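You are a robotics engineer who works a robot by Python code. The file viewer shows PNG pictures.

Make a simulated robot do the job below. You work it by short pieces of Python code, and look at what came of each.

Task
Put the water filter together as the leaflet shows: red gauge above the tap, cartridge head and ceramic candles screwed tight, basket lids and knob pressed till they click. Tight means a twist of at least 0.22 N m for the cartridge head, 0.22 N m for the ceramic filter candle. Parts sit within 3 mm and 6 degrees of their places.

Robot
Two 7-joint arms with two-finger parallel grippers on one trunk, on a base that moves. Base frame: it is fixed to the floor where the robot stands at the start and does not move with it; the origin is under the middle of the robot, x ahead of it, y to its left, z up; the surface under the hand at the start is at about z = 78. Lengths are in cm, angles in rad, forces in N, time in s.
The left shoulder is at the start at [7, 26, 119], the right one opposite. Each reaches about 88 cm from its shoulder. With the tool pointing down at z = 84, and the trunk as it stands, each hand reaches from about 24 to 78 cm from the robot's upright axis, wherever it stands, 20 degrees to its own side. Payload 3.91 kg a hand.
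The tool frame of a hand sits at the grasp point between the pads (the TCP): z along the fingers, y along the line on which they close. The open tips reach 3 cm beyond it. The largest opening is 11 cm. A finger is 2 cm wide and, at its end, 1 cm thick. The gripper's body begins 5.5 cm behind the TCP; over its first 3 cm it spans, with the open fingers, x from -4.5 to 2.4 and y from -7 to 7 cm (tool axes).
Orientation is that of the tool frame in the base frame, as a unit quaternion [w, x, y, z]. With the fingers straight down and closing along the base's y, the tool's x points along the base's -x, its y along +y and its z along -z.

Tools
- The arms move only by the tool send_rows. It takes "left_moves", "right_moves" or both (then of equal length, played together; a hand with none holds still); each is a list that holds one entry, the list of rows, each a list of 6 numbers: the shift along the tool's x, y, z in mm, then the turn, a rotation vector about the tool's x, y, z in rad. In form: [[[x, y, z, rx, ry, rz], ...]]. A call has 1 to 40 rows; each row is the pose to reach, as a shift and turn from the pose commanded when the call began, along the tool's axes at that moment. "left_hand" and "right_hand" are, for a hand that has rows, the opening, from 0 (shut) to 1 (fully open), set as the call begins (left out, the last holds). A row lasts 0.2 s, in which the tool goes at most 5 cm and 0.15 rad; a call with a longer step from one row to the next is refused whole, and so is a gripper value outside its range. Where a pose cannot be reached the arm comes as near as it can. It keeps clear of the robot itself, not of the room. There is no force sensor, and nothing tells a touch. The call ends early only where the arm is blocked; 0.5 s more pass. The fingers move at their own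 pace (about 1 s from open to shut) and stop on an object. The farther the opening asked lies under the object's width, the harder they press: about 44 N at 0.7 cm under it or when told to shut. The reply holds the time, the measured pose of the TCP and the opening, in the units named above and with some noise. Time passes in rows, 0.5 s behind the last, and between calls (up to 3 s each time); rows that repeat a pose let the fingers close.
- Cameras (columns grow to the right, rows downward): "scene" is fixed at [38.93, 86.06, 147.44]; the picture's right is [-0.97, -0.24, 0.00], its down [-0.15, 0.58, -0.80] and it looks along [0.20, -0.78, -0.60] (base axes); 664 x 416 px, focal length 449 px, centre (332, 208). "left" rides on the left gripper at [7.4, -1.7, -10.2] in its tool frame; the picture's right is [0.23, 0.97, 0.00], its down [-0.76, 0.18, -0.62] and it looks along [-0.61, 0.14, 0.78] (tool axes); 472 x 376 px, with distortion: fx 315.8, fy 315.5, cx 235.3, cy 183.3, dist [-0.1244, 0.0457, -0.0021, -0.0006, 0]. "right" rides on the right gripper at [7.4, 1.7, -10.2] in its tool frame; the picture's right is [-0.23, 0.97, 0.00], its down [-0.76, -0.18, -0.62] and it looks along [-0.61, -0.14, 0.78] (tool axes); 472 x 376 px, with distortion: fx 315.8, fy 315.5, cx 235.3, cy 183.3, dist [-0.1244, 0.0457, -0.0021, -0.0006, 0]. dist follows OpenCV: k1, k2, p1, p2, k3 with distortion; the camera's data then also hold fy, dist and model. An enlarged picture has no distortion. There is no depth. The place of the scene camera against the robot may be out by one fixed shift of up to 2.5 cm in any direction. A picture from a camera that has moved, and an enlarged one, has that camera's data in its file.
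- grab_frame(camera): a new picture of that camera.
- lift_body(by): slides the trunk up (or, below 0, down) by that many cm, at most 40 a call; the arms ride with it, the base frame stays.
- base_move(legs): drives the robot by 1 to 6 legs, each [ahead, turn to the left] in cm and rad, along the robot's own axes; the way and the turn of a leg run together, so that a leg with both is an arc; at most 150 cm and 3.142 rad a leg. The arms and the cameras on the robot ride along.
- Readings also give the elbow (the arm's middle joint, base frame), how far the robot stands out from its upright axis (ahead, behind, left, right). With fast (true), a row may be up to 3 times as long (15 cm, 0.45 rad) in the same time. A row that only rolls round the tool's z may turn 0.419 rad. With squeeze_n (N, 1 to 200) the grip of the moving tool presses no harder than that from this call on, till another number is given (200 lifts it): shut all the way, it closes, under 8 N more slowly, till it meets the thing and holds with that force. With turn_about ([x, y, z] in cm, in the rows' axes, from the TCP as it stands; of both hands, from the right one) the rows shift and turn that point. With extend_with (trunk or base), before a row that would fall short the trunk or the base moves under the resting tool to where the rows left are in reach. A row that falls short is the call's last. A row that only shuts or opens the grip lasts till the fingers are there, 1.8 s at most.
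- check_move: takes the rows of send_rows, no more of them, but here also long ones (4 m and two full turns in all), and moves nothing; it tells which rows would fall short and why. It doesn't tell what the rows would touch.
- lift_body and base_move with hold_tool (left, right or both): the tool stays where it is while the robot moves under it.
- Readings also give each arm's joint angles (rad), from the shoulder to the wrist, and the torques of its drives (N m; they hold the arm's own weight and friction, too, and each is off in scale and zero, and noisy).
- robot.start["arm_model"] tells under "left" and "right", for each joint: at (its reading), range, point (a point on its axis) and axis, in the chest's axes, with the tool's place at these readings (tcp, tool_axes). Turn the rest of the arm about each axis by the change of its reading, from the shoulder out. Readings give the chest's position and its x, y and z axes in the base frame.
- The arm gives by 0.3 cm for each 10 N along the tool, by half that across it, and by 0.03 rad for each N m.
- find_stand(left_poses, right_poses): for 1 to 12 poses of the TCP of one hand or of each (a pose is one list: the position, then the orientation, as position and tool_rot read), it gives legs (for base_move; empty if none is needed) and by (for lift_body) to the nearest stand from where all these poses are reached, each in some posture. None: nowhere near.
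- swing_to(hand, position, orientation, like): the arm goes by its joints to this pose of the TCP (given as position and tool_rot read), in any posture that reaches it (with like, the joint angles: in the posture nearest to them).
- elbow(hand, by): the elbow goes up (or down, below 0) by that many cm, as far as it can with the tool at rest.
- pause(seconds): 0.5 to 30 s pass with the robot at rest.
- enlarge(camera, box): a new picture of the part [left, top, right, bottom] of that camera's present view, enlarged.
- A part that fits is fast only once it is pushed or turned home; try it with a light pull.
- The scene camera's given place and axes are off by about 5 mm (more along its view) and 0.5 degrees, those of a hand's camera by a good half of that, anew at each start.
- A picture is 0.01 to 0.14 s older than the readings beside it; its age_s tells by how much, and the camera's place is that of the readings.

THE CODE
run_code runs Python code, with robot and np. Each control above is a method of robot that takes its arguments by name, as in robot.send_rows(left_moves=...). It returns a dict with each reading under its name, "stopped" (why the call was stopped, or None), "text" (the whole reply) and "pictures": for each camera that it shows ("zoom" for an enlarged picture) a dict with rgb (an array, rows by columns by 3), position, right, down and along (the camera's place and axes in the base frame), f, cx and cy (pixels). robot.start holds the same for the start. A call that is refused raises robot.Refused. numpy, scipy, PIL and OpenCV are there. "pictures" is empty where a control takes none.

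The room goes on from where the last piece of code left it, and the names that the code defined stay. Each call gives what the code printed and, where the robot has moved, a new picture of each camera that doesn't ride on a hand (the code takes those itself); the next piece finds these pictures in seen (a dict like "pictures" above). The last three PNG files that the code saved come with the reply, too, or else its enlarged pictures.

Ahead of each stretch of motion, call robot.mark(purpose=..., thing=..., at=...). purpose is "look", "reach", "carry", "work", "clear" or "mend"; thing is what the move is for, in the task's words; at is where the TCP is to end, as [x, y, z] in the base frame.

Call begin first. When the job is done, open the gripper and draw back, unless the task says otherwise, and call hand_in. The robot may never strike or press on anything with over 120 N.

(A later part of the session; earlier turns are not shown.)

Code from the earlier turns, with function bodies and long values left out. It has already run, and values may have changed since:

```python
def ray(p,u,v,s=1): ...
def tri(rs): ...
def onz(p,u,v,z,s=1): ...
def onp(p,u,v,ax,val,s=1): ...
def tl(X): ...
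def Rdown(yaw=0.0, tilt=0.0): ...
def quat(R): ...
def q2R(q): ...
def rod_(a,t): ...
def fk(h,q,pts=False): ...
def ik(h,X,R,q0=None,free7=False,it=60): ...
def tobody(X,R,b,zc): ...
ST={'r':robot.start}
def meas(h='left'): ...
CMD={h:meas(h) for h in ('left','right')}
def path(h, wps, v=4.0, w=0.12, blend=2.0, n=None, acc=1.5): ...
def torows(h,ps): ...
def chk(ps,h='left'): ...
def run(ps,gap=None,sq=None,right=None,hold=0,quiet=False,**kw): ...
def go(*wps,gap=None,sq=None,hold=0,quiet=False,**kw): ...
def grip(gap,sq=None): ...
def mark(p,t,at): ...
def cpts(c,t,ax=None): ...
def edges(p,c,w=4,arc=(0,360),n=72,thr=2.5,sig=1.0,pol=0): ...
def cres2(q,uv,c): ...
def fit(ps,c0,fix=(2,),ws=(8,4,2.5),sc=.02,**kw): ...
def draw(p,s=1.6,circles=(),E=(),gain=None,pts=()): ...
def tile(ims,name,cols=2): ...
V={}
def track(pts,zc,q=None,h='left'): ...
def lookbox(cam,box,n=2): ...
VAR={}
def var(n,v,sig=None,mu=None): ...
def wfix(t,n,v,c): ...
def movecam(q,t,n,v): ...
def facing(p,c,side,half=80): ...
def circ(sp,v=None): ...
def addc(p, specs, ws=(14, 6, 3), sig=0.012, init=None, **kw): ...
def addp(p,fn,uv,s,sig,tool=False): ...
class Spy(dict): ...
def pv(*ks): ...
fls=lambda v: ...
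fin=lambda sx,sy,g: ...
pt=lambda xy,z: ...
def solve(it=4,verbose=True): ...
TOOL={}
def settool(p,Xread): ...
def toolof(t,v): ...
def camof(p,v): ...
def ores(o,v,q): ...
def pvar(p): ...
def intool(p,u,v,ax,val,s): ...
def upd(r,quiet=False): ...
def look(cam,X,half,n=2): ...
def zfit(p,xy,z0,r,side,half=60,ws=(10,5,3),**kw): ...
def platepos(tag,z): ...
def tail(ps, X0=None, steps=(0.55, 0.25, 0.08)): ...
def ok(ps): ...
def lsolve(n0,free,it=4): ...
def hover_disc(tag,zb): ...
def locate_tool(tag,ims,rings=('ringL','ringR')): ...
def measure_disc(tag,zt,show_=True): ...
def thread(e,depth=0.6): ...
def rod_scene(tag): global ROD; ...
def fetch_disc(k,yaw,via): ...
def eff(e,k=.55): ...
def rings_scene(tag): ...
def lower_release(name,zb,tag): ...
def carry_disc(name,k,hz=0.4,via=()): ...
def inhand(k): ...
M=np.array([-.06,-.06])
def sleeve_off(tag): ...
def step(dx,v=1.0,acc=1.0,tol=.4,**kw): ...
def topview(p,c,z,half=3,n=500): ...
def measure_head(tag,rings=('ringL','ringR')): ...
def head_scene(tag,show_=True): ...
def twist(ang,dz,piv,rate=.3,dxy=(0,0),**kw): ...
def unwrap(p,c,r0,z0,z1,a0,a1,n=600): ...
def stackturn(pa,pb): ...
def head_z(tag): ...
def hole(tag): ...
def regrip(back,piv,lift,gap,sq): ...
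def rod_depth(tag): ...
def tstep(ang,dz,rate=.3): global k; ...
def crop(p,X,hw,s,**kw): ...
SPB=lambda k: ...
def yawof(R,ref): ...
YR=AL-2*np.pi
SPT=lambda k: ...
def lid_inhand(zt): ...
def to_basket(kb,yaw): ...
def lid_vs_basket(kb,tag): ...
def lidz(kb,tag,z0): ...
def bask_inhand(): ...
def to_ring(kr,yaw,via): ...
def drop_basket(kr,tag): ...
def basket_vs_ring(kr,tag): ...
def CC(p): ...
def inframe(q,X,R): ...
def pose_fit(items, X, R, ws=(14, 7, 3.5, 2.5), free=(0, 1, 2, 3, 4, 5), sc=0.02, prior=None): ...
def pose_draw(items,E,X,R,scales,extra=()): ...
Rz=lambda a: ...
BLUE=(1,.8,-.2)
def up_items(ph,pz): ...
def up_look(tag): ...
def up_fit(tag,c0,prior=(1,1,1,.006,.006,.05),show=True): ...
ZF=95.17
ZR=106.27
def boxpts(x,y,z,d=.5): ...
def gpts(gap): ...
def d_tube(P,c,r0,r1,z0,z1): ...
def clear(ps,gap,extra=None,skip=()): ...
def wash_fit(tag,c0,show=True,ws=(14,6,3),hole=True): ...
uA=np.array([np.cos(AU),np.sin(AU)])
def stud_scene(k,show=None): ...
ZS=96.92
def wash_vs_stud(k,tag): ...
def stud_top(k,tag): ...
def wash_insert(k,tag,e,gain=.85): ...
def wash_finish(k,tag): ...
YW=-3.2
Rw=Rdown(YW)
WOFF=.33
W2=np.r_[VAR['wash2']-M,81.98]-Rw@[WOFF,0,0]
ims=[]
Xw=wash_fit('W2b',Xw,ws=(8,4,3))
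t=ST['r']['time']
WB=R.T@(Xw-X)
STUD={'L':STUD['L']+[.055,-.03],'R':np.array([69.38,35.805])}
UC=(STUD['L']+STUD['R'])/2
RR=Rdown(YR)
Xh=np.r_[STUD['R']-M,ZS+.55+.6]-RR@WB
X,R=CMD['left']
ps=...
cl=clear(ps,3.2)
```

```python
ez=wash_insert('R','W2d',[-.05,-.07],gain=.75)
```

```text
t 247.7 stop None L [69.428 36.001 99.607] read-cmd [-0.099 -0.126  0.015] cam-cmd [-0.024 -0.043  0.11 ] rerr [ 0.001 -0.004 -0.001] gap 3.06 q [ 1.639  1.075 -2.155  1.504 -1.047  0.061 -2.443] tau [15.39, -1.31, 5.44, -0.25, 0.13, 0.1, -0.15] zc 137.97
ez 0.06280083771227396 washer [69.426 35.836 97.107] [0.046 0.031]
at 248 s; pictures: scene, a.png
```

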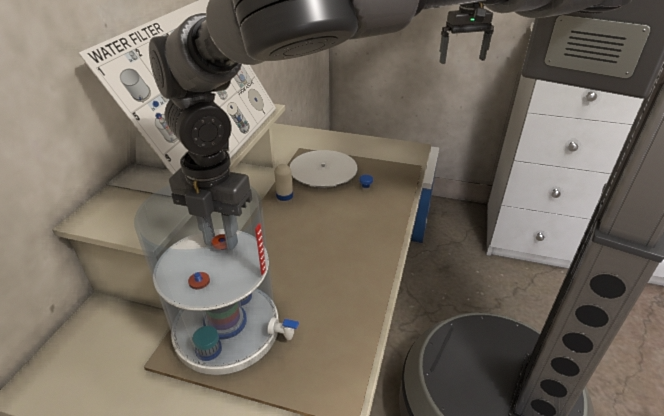

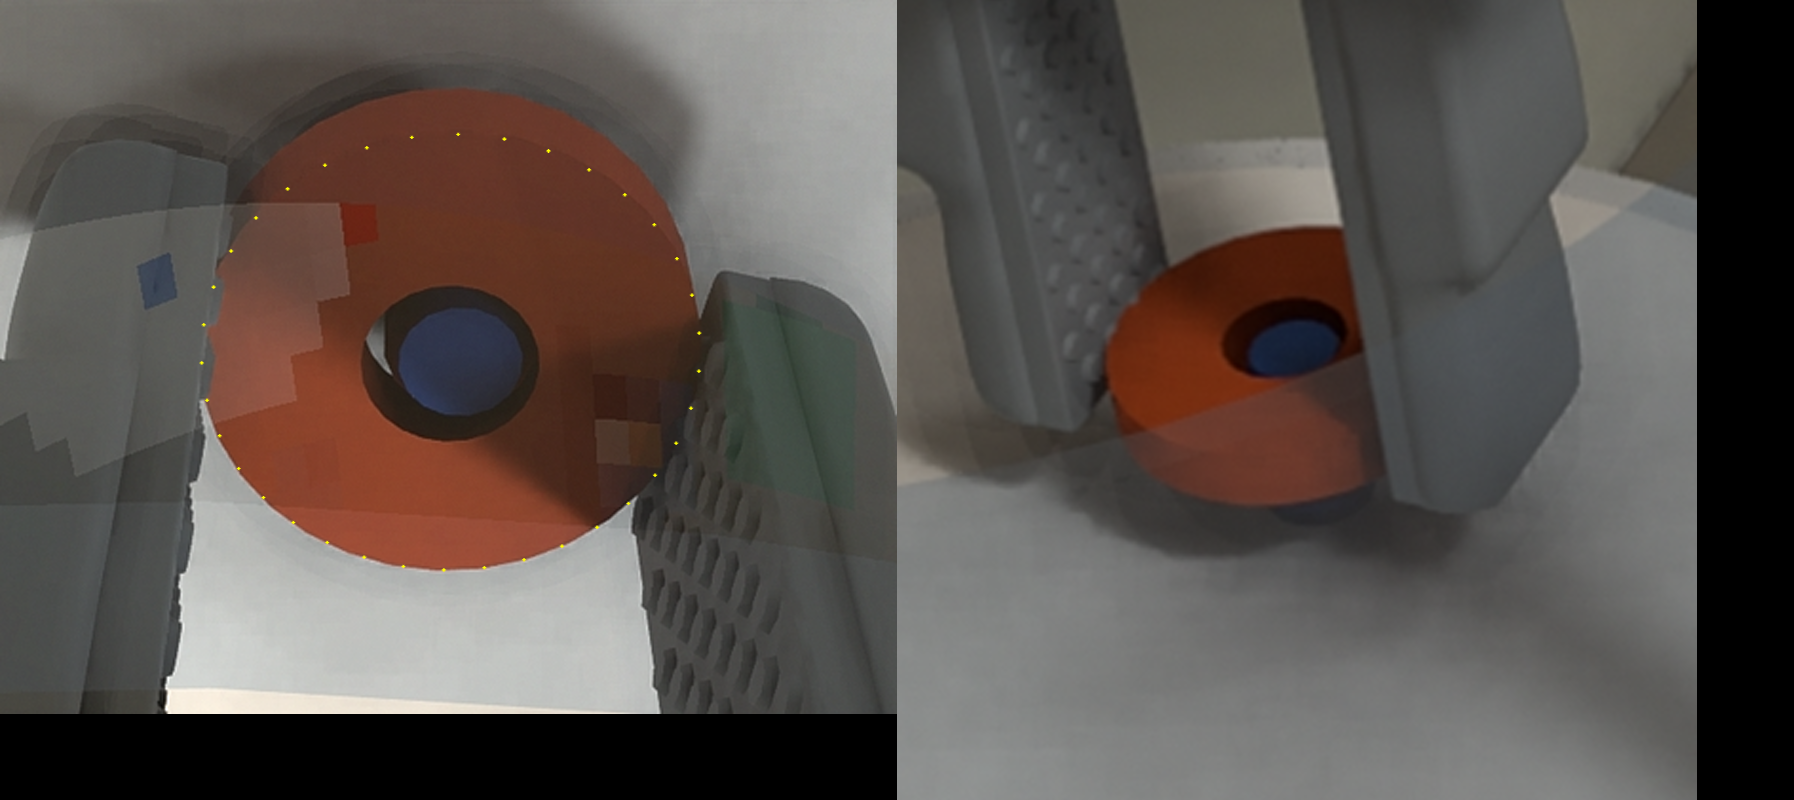

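```python
X,R=CMD['left'];t=ST['r']['time'];Xt,Rt=toolof(t,VAR);h=(Xt+Rt@WB)[2]-.61-ZF
run([(X+[-.06,0,-h*f],R) for f in(.3,.65,.9,1.0)])
mark('clear','washer',CMD['left'][0]+[0,0,13])
grip(3.9)
k='R';c0=np.r_[STUD[k],ZF+.61];ph=look('left',c0,2.8,3);ps_=look('scene',c0,2,4)
cs=[np.r_[c0,1.587],np.r_[STUD[k],ZS,.38]]
tile([draw(ph,1.9,gain=(5,170),circles=cs),crop(ps_,c0,400,3,circles=cs)],'a.png')
X,R=CMD['left'];pw=look('scene',X+[0,0,18],18,4);V['wrist']=pw
tile([draw(pw,2.6,gain=(0,150),pts=[X+[0,0,z] for z in range(0,32,2)])],'b.png')
```

```text
t 248.7 stop None L [69.32  36.011 98.283] read-cmd [-0.159  0.084  0.102] cam-cmd [-0.06  -0.233  0.029] rerr [ 0.    -0.004 -0.002] gap 3.06 q [ 1.606  1.065 -2.155  1.489 -1.018  0.056 -2.445] tau [13.54, -0.72, 6.41, 0.06, 0.14, -0.06, 0.06] zc 137.98
t 249.5 stop None L [69.328 36.002 98.264] read-cmd [-0.149  0.074  0.082] cam-cmd [-0.053 -0.241  0.011] rerr [ 0.001 -0.004 -0.002] gap 3.96 q [ 1.604  1.065 -2.155  1.487 -1.018  0.058 -2.445] tau [14.45, -0.17, 6.04, -0.37, 0.05, -0.05, -0.2] zc 137.98
at 250 s; pictures: scene, a.png, b.png
```

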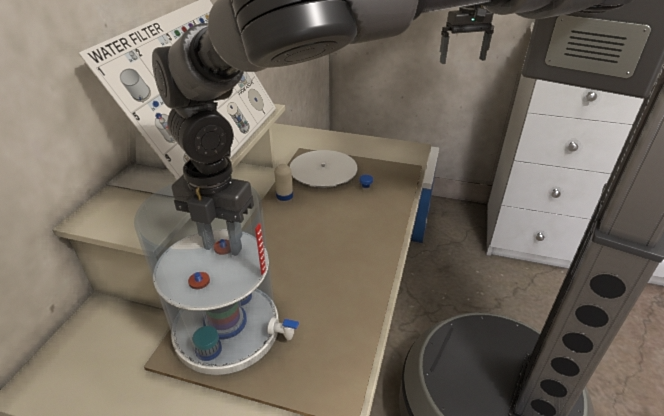

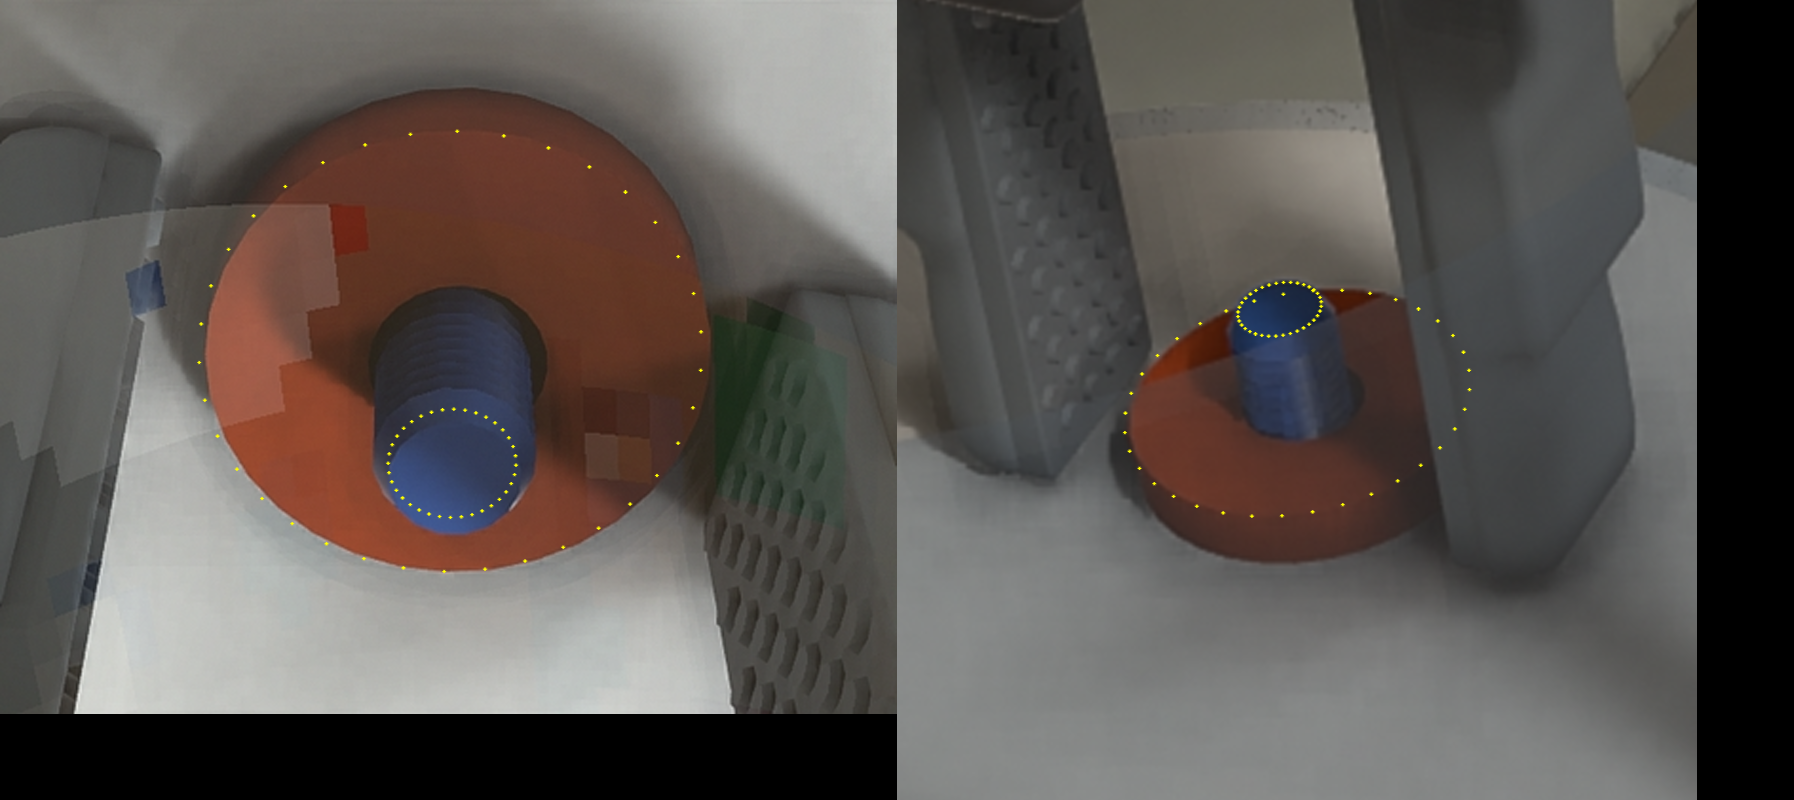

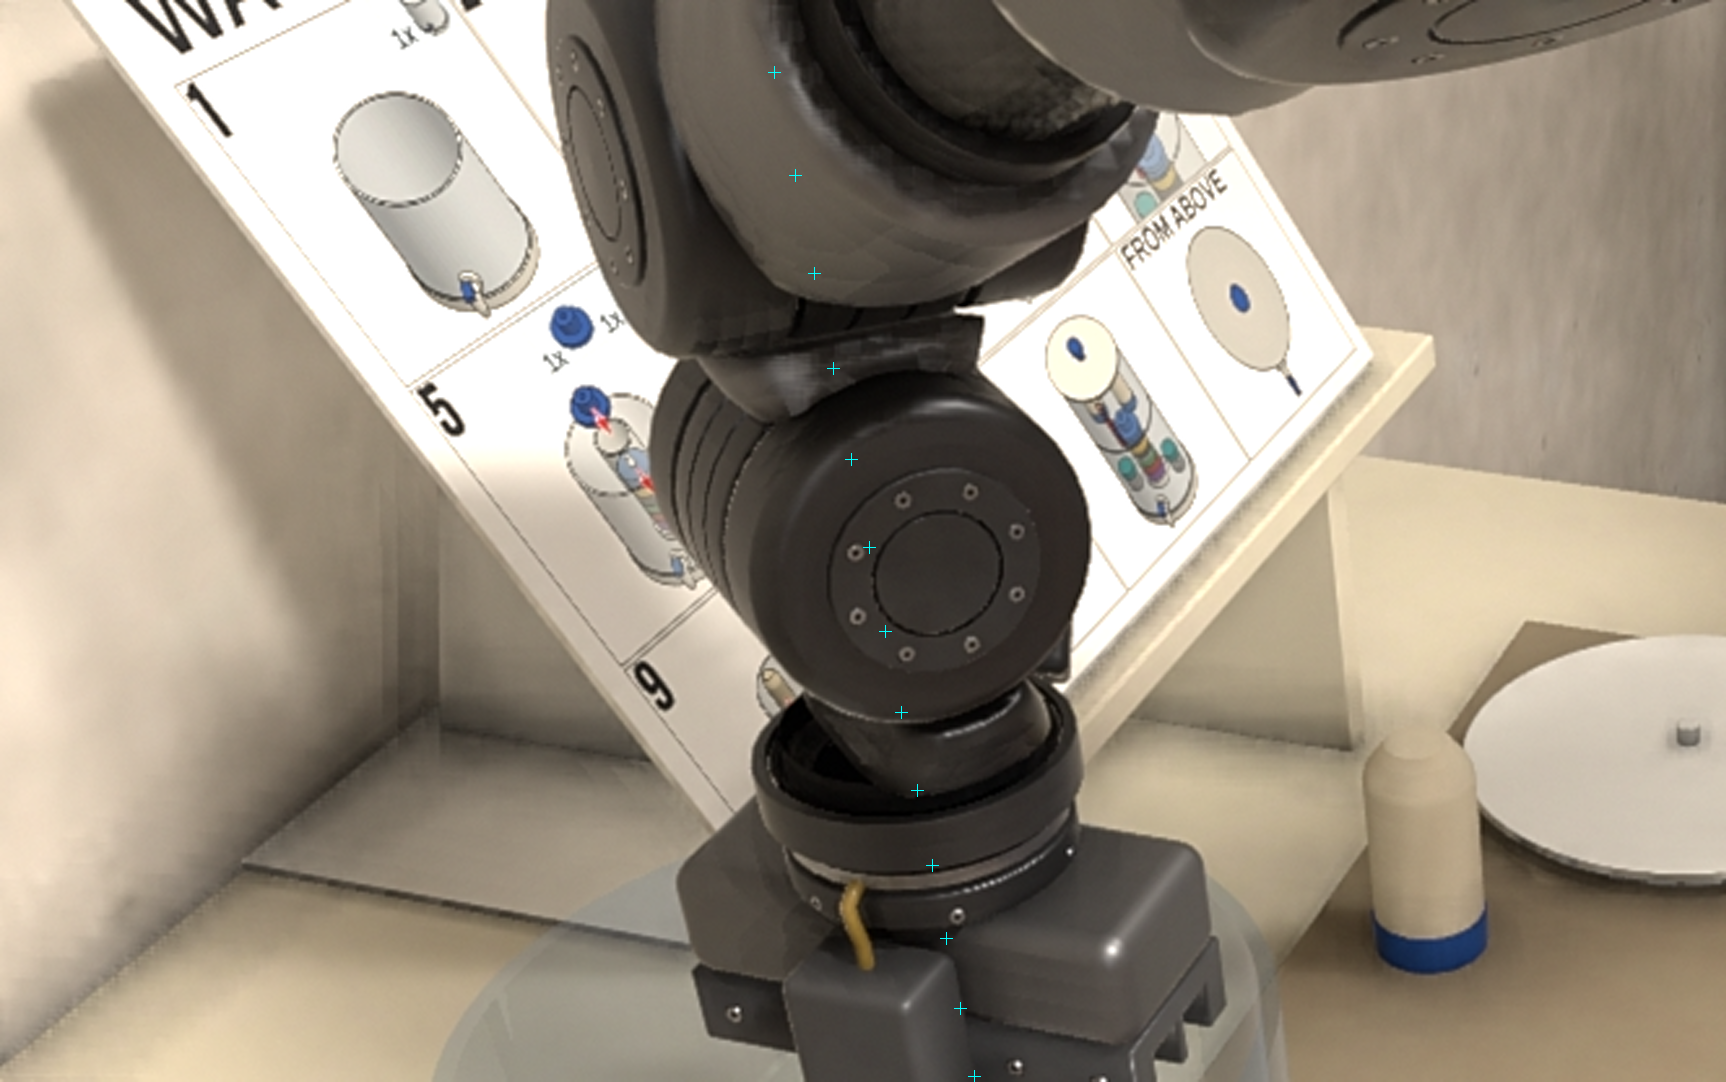

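```python
r=ST['r'];print({k:v for k,v in r.items() if 'chest' in k})
def chest(r):
    ks=[k for k in r if k.startswith('chest') and 'position' not in k]
    return np.array(r['chest position']),ks
print(chest(r))
B=(8.31,-1.36,-0.297)
def armpts(q,zc):
    X,Rt,P_,A_=fk('left',q,True);Rb=Rz(B[2]);o=np.array([B[0],B[1],zc])
    return o+Rb@X,Rb@Rt,o+P_@Rb.T,A_@Rb.T
Xf,Rf,P_,A_=armpts(r['left_joint angles'],r['chest position'][2]);print(Xf,TOOL[r['time']][0]);print(P_.round(1));print(A_.round(2))
P6=P_[5]+TOOL[r['time']][0]-Xf
o,d=ray(CC(pw),938,572,2.6);Xc_,res=tri([(o,d),(P6,A_[5])]);print('face centre',Xc_,res,'from tool axis',Xc_-TOOL[r['time']][0])
for uv in((1088,540),(745,580),(650,450),(755,760),(1080,745),(548,50)):
    o,d=ray(CC(pw),*uv,2.6);print(uv,'ray distance from J6 axis',tri([(o,d),(P6,A_[5])])[1][0]*2,'from tool axis',tri([(o,d),(TOOL[r['time']][0],np.array([0,0,1.]))])[1][0]*2)
```

```text
{'chest position': [8.29, -1.31, 137.98], 'chest axes': [[0.9561, -0.2931, -0.0002], [0.2931, 0.9561, -0.0001], [0.0002, 0.0, 1.0]]}
(array([  8.29,  -1.31, 137.98]), ['chest axes'])
[69.255 35.909 98.266] [69.328 36.002 98.264]
[[ 20.5  14.5 138. ]
 [ 22.6  21.5 138. ]
 [ 30.7  29.4 138.2]
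 [ 51.6  45.9 137. ]
 [ 68.9  35.5 125. ]
 [ 69.2  35.9 117.3]
 [ 69.2  35.9 111.8]]
[[-0.29 -0.96 -0.  ]
 [-0.03  0.01  1.  ]
 [-0.72 -0.69 -0.02]
 [-0.36  0.39 -0.85]
 [-0.67 -0.74 -0.06]
 [-0.74  0.67 -0.  ]
 [-0.   -0.    1.  ]]
face centre [ 66.47   38.505 117.266] [0.008348647527289674, 0.008348647527267234] from tool axis [-2.858  2.502 19.002]
(1088, 540) ray distance from J6 axis 2.521807659301291 from tool axis 4.335334501444272
(745, 580) ray distance from J6 axis 2.975514825747086 from tool axis 2.6914282120518487
(650, 450) ray distance from J6 axis 2.7352668762013517 from tool axis 3.909424019999039
(755, 760) ray distance from J6 axis 5.0238617162919565 from tool axis 3.3147096125643554
(1080, 745) ray distance from J6 axis 0.2823492437251603 from tool axis 3.50384251390686
(548, 50) ray distance from J6 axis 2.0985221689706117 from tool axis 3.9953933299545517
at 250 s; pictures: none, as the robot has not moved
```

```python
d=VAR['cand1']-UC;YC=np.arctan2(d[1],d[0])-np.pi;print(YC,np.linalg.norm(d));Rc=Rdown(YC);ud=np.r_[d/np.linalg.norm(d),0]
C1=np.r_[VAR['cand1']-M,85.9]
X,R=CMD['left']
ps=tail(path('left',[(X+np.r_[.3*uA,5],R),(X+np.r_[.5*uA,13.2],R),(C1+1.6*ud+[0,0,25.5],Rc),(C1+1.2*ud+[0,0,7],Rc),(C1,Rc)],v=4.5,w=.14,blend=1.6))
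for p in ps: print(p[0].round(1),round(yawof(p[1],-4),2))
clear(ps[2:],5.2,skip=('cand1',));ok(ps)
q,e=ik('left',*tobody(C1,Rc,B,138.),q0=np.array(ST['r']['left_joint angles']));Xf,Rf,P_,A_=armpts(q,138.);print(q,e);print(P_.round(1));print(A_[5],ud)
for Xq in(np.r_[STUD['R'],116],np.r_[STUD['L'],116],np.r_[STUD['L'],102.7]):
    print(ik('left',*tobody(Xq,Rdown(-2),B,138.),q0=np.array(ST['r']['left_joint angles'])))
```

```text
-4.4106167209608405 14.635171969577005
[69.4 36.1 99.1] -4.75
[ 69.4  36.3 101.4] -4.75
[ 69.4  36.4 105.1] -4.75
[ 69.4  36.5 109.5] -4.75
[ 70.3  34.4 111.4] -4.69
[ 72.   30.4 111.4] -4.58
[ 73.6  26.3 111.4] -4.47
[ 74.4  24.4 109.2] -4.41
[ 74.4  24.5 104.9] -4.41
[ 74.3  24.6 100.5] -4.41
[74.3 24.7 96.2] -4.41
[74.2 24.9 91.9] -4.41
[74.1 25.5 88.5] -4.41
[74.  25.8 86.8] -4.41
[73.9 25.8 86.2] -4.41
[73.9 25.9 86. ] -4.41
[73.9 25.9 85.9] -4.41
clearance {'tank': (0.51, 0), 'cand2': (19.21, 14), 'shelf': (2.72, 5)}
[ 1.276  0.671 -2.092  1.02  -0.843  0.138 -2.078] 0.0005900090320182533
[[ 20.5  14.5 138. ]
 [ 22.6  21.5 138. ]
 [ 32.8  25.7 135.4]
 [ 57.1  33.3 127.4]
 [ 73.2  25.1 112.6]
 [ 73.9  25.9 104.9]
 [ 73.9  25.9  99.4]]
[-0.724  0.69  -0.   ] [ 0.297 -0.955  0.   ]
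(array([ 2.006,  1.126, -2.071,  1.609, -1.461,  0.179,  0.314]), np.float64(0.0003883641040994459))
(array([ 2.098,  1.198, -2.208,  1.43 , -1.458,  0.203,  0.051]), np.float64(0.0014953103134455693))
(array([ 1.506,  1.213, -1.816,  1.338, -1.267,  0.048,  0.003]), np.float64(0.016854684143680798))
at 250 s; pictures: scene
```

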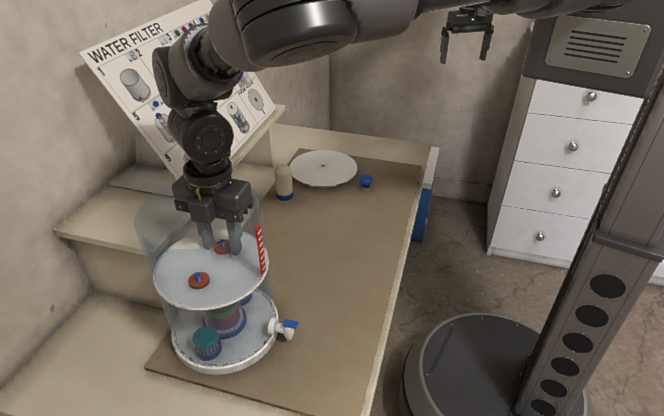

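```python
mark('reach','ceramic filter candle',C1)
run(ps,gap=5.2,sq=35)
def cand_look(tag,c0):
    ph=look('left',c0+[0,0,3.0],5.5,4);V[tag,'h']=ph
    c=np.r_[c0,2.05];cb,Eb,st=fit(ph,c,fix=(2,3),ws=(12,6,3),arc=facing(ph,c,'near',60),pol=BLUE)
    c2=np.r_[cb[:2],c0[2]+8.97,1.15]
    X,R=toolof(ph['t'],VAR);print(tag,'base',cb,st,'in tool',R.T@(cb[:3]-X))
    pf=lookbox('left',[0,0,472,376],2)
    tile([draw(ph,1.9,E=Eb,circles=[np.r_[cb[:2],c0[2]+1.5,2.05]],gain=(5,170)),draw(pf,1.9,circles=[c2,np.r_[cb[:2],c0[2]+7.5,2.0]],gain=(5,170))],'a.png');return cb[:3]
cb=cand_look('C1a',np.r_[VAR['cand1'],78.94])
```

```text
t 252.8 stop stopped in row 14 (left hand): the arm was blocked; the commanded pose is now the measured one L [74.242 24.727 90.523] read-cmd [ 0.25  -1.194  4.64 ] cam-cmd [ 0.374 -1.14   4.606] rerr [-0.001 -0.009 -0.001] gap 5.25 q [ 1.381  0.707 -2.103  1.157 -0.902  0.106 -2.016] tau [18.4, 1.17, 4.53, -1.22, 0.24, 0.05, -0.22] zc 138.26
time: 252.8
left_position: [74.18, 24.7, 90.54]
left_tool_rot: [-0.002, 0.805, -0.594, 0.004]
left_finger_gap: 5.25
left_joint angles: [1.381, 0.707, -2.103, 1.157, -0.902, 0.106, -2.016]
left_joint torques: [18.4, 1.17, 4.53, -1.22, 0.24, 0.05, -0.22]
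left_elbow: [57.74, 34.36, 130.91]
right_position: [33.11, -45.07, 105.89]
right_tool_rot: [0.001, 0.521, 0.853, -0.001]
right_finger_gap: 11.0
right_joint angles: [1.759, 0.96, -2.115, 2.328, -1.211, -0.182, -2.606]
right_joint torques: [15.29, -1.74, 2.98, 1.25, 0.35, -0.11, 0.51]
right_elbow: [21.32, -63.11, 141.22]
left joints allow a turn about the tool's z of: [1.222, -5.585]
trunk travel left (down, up): [-89.3, 4.7]
robot x, y, heading: [8.31, -1.36, -0.297]
stands out: [63.5, 28.4, 56.4, 63.1]
chest position: [8.33, -1.3, 138.26]
chest axes: [[0.9561, -0.2929, 0.0002], [0.2929, 0.9561, 0.0003], [-0.0003, -0.0002, 1.0]]
stopped in row 14 (left hand): the arm was blocked; the commanded pose is now the measured one
Traceback (most recent call last):
  File "code139", line 2, in <module>
    run(ps,gap=5.2,sq=35)
    ~~~^^^^^^^^^^^^^^^^^^
  File "code19", line 52, in run
    if r['stopped']: print(r['text']); raise RuntimeError('stopped')
                                       ^^^^^^^^^^^^^^^^^^^^^^^^^^^^^
RuntimeError: stopped
at 253 s; pictures: scene
```

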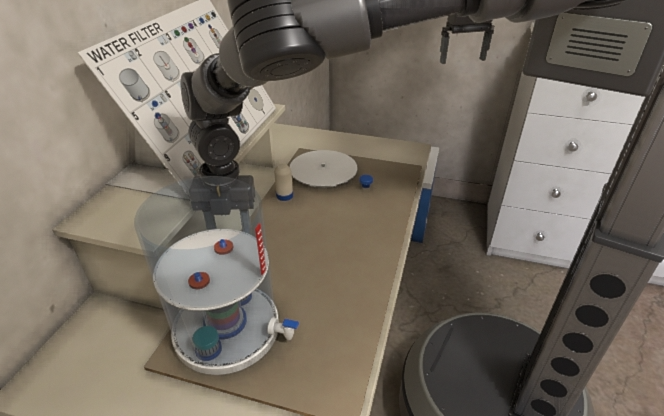

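```python
X,R=TOOL[ST['r']['time']][:2]
CMD['left']=meas('left');print(CMD['left'])
pw=look('scene',X+[0,0,12],16,4);pf=lookbox('left',[0,0,472,376],2);V['blk','s']=pw;V['blk','h']=pf
cs=[np.r_[UC,ZR,9.02],np.r_[UC,ZF,9.02]]
tile([draw(pw,2.6,gain=(0,170),circles=cs)],'a.png')
tile([draw(pf,2.6,gain=(0,170),circles=[np.r_[VAR['cand1'],87.91,1.15],np.r_[VAR['cand1'],78.94,2.05],np.r_[VAR['ring'],78.94,9.3]])],'b.png')
pt2=look('scene',np.r_[VAR['ring'],88],17,4)
tile([draw(pt2,2.6,circles=[np.r_[UC,ZF,9.02],np.r_[STUD['L'],ZS,.38],np.r_[STUD['R'],ZS,.38],np.r_[VAR['ringL'],84.67,2.03]])],'c.png')
```

```text
(array([74.18, 24.7 , 90.54]), array([[ 0.295, -0.955,  0.009],
       [-0.956, -0.295, -0.002],
       [ 0.004, -0.008, -1.   ]]))
at 253 s; pictures: a.png, b.png, c.png
```

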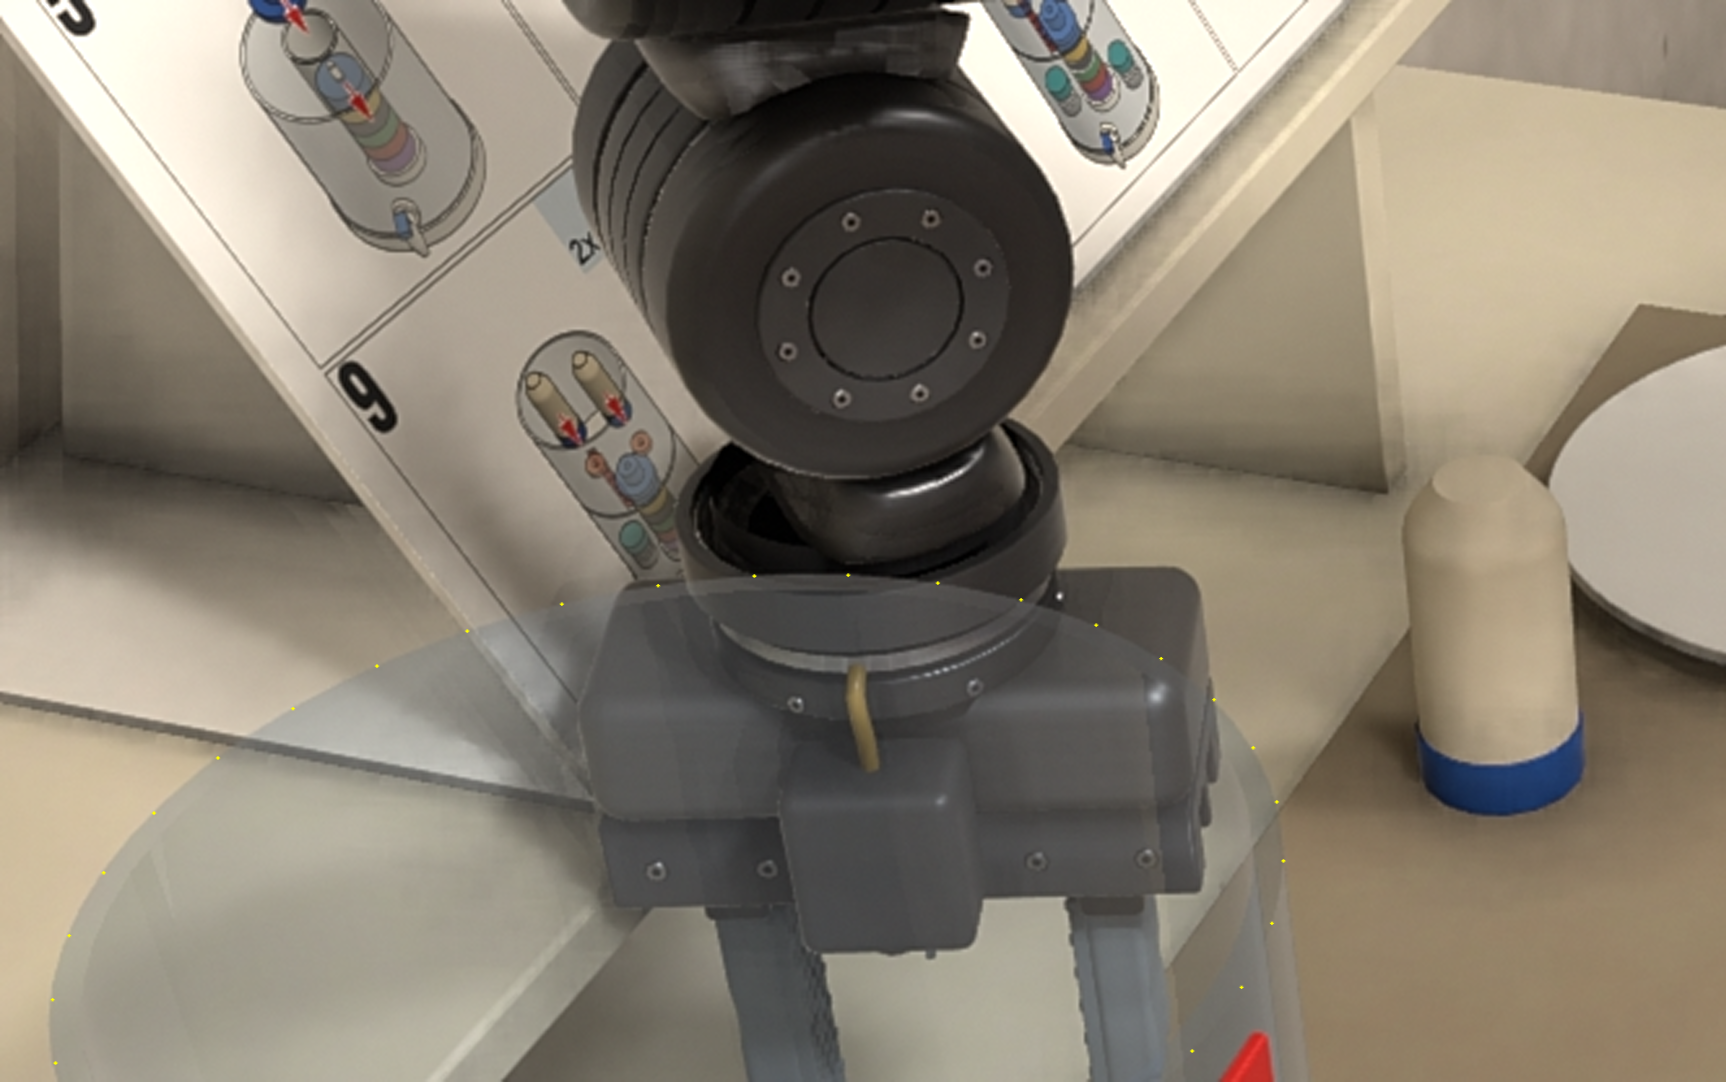

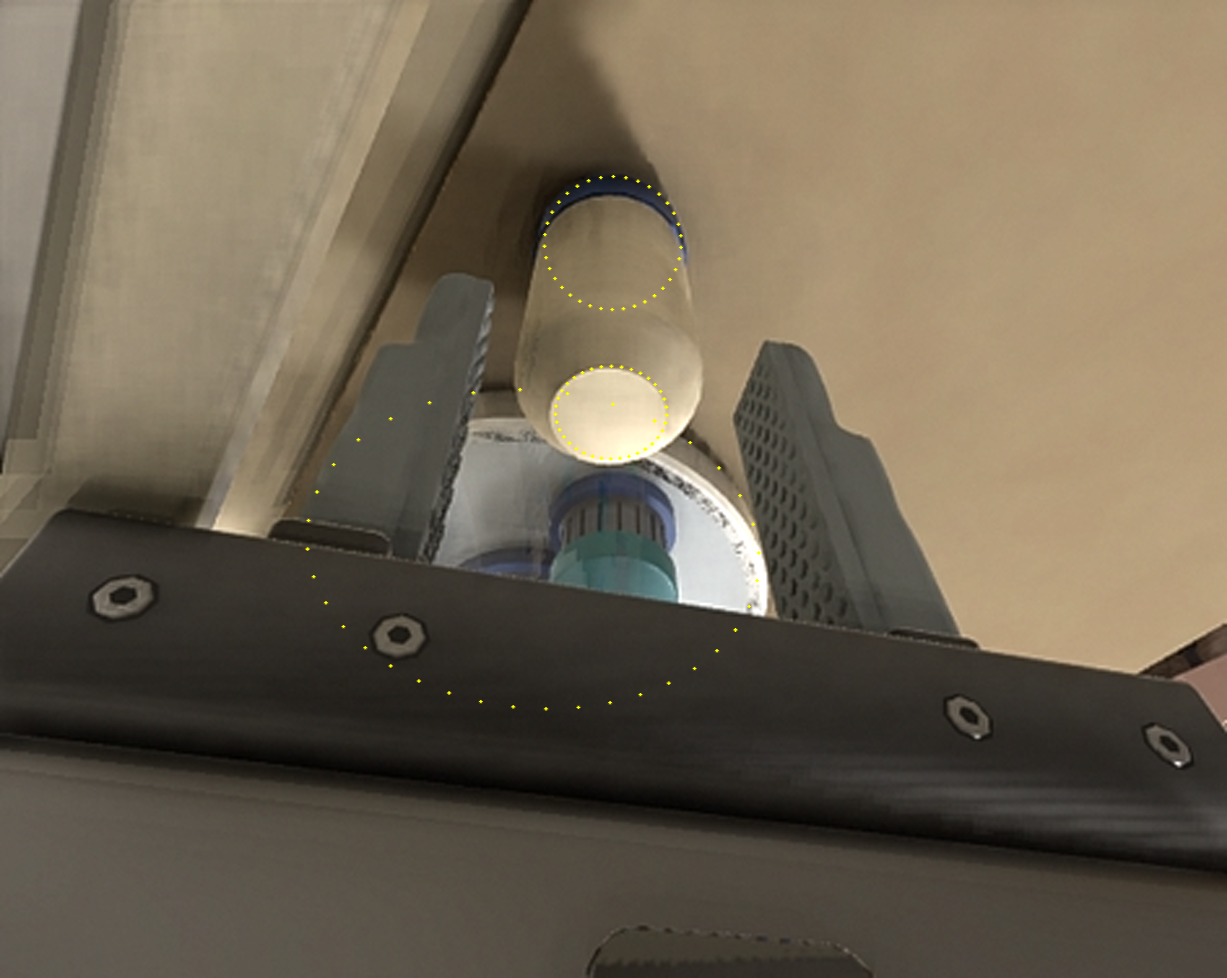

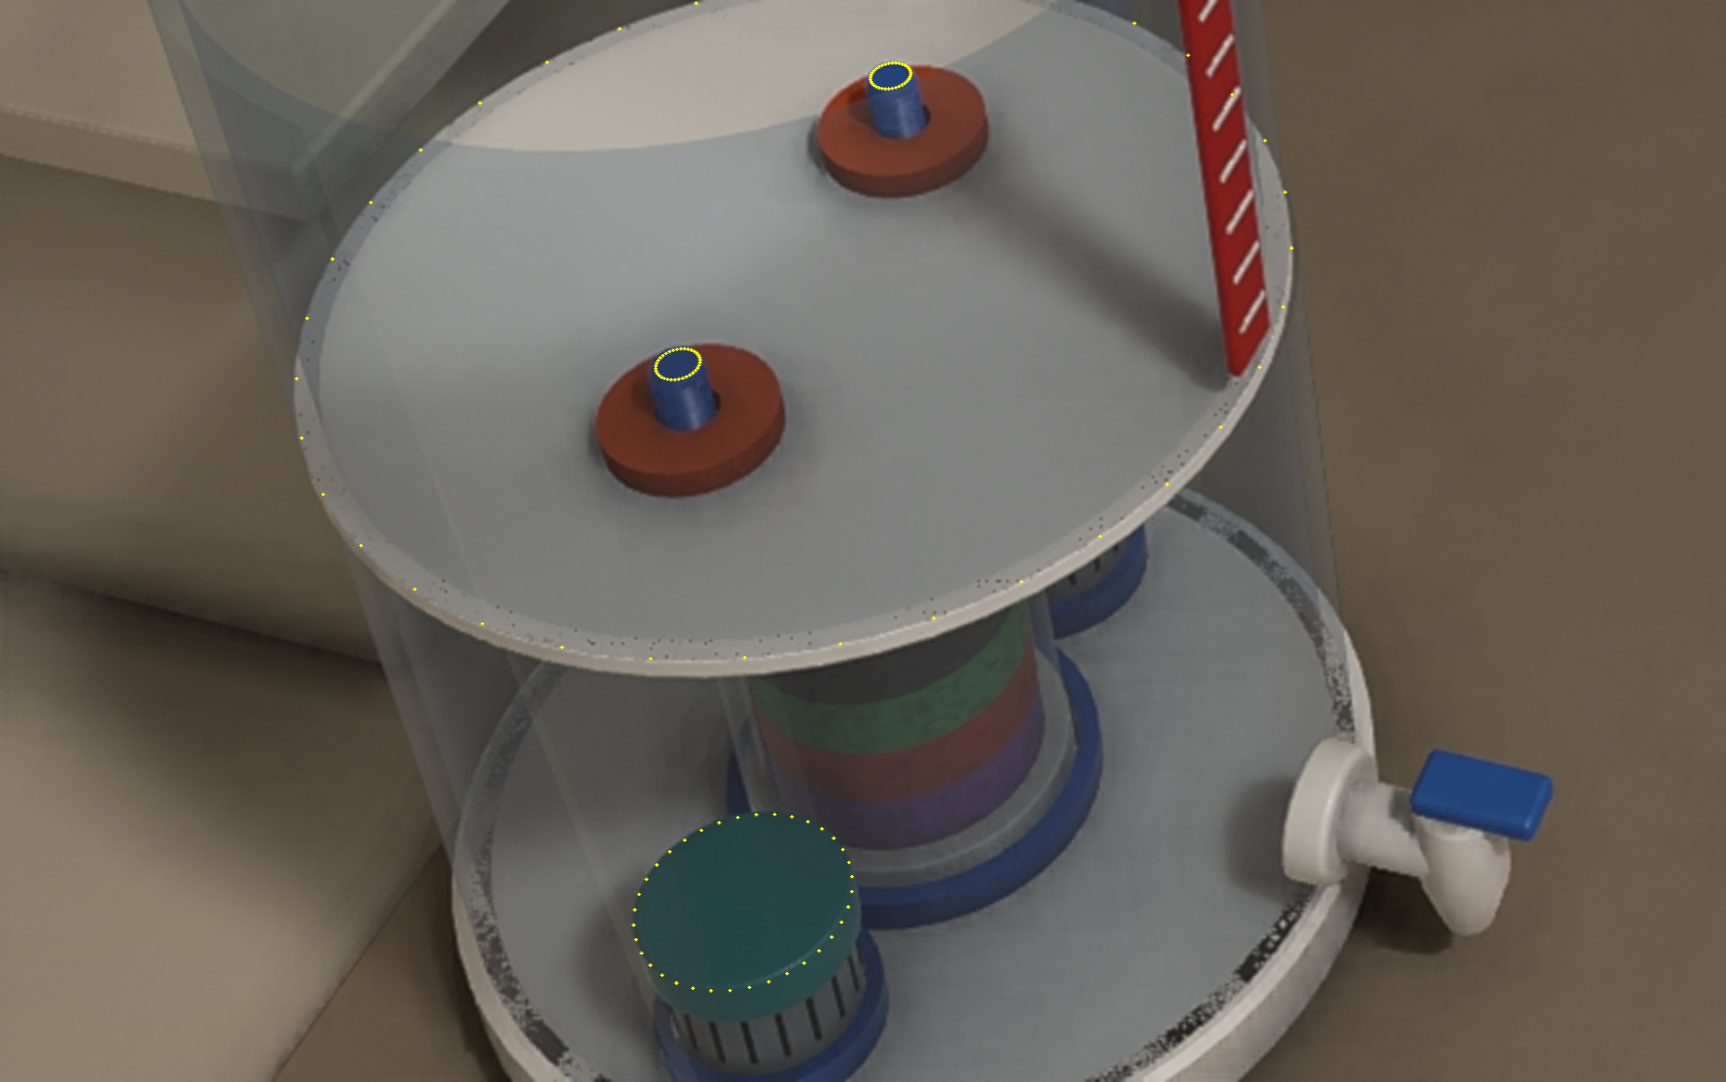

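```python
def plane(p,a,b,s):
    q=CC(p);o,d1=ray(q,*a,s);o,d2=ray(q,*b,s);n=np.cross(d1,d2);n/=np.linalg.norm(n);return n,n@o
def line(p1,p2,ys=(15,25,35)):
    out=[]
    for y in ys:
        A=np.array([p1[0],p2[0],[0,1,0]]);out.append(np.linalg.solve(A,[p1[1],p2[1],y]).round(2))
    return out
s_top=plane(pw,(1400,0),(430,1082),2.6);s_bot=plane(pw,(1446,0),(500,1082),2.6)
for nm,(a,b) in {'h1':((200,520),(378,0)),'h2':((215,525),(432,0)),'h3':((260,525),(470,60)),'mat':((330,440),(530,0))}.items():
    h=plane(pf,a,b,2.6);print(nm,'with top',line(s_top,h),'with bottom',line(s_bot,h))
pz1=look('scene',[80,24,94],7,4);V['blk','z']=pz1
X,R=TOOL[ST['r']['time']][:2]
tile([draw(pz1,2.4,gain=(0,170),pts=[X+R@[a,-5.45,-5.3] for a in(-2.3,2.3)]+[X+R@[9.7,-3,-9.3]])],'a.png')
pz2=lookbox('left',[0,0,240,220],3);tile([draw(pz2,2.6,gain=(0,170))],'b.png')
```

```text
h1 with top [array([79.07, 15.  , 95.8 ]), array([79.08, 25.  , 96.19]), array([79.08, 35.  , 96.57])] with bottom [array([79.38, 15.  , 94.02]), array([79.39, 25.  , 94.4 ]), array([79.4 , 35.  , 94.78])]
h2 with top [array([78.63, 15.  , 96.31]), array([78.98, 25.  , 96.3 ]), array([79.34, 35.  , 96.28])] with bottom [array([78.82, 15.  , 94.69]), array([79.17, 25.  , 94.66]), array([79.53, 35.  , 94.63])]
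h3 with top [array([78.36, 15.  , 96.62]), array([78.64, 25.  , 96.69]), array([78.92, 35.  , 96.76])] with bottom [array([78.44, 15.  , 95.13]), array([78.72, 25.  , 95.19]), array([79.  , 35.  , 95.25])]
mat with top [array([78.29, 15.  , 96.7 ]), array([78.39, 25.  , 96.97]), array([78.5 , 35.  , 97.25])] with bottom [array([78.33, 15.  , 95.27]), array([78.43, 25.  , 95.53]), array([78.53, 35.  , 95.8 ])]
at 253 s; pictures: a.png, b.png
```

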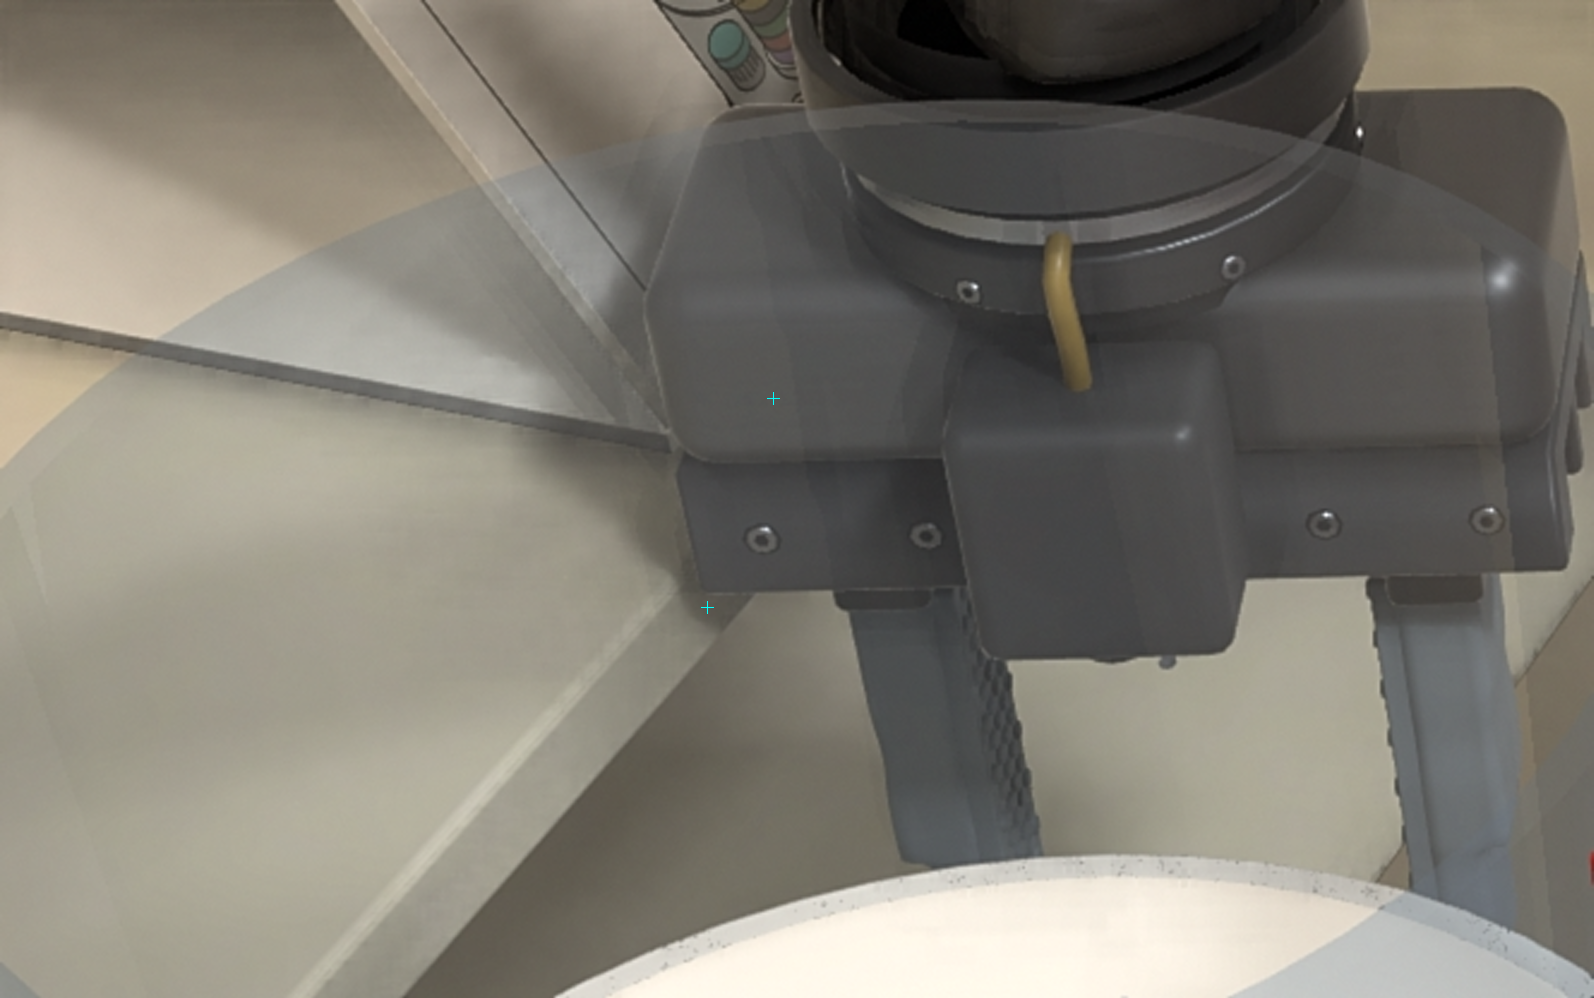

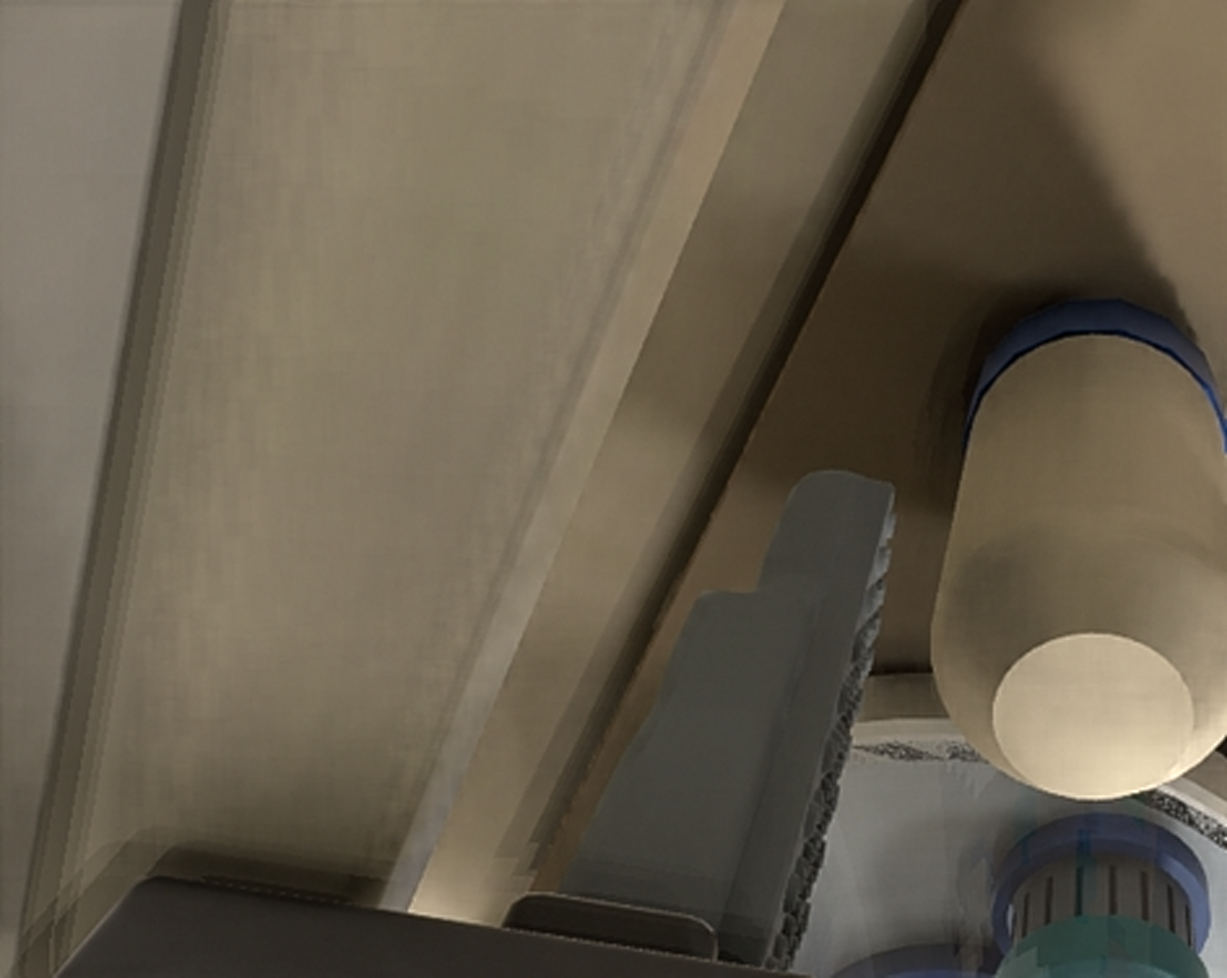

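```python
sT=plane(pz1,(305,995),(680,595),2.4);sB=plane(pz1,(405,995),(752,595),2.4)
hT=plane(pz2,(385,905),(718,0),2.6);hB=plane(pz2,(412,910),(785,0),2.6)
print('top edge',line(sT,hT,(18,22,26,30)));print('bottom edge',line(sB,hB,(18,22,26,30)))
pS=look('scene',[82,0,97],14,3);V['shelfend']=pS
pS2=lookbox('scene',[0,0,332,260],2)
pts=[[79.1,y,96.1] for y in range(-20,60,5)]
tile([draw(pS,2.4,gain=(0,190),pts=pts)],'a.png');tile([draw(pS2,2.4,gain=(0,190),pts=pts)],'b.png')
print(onz(CC(pz2),180,0,96.2,2.6),onz(CC(pz2),25,950,96.2,2.6),onz(CC(pz2),215,0,96.2,2.6))
```

```text
top edge [array([79.09, 18.  , 95.26]), array([79.14, 22.  , 95.47]), array([79.19, 26.  , 95.68]), array([79.23, 30.  , 95.9 ])]
bottom edge [array([78.93, 18.  , 94.73]), array([79.06, 22.  , 94.71]), array([79.19, 26.  , 94.69]), array([79.32, 30.  , 94.67])]
[80.381 20.146 96.2  ] [80.544 24.924 96.2  ] [80.289 20.092 96.2  ]
at 253 s; pictures: a.png, b.png
```

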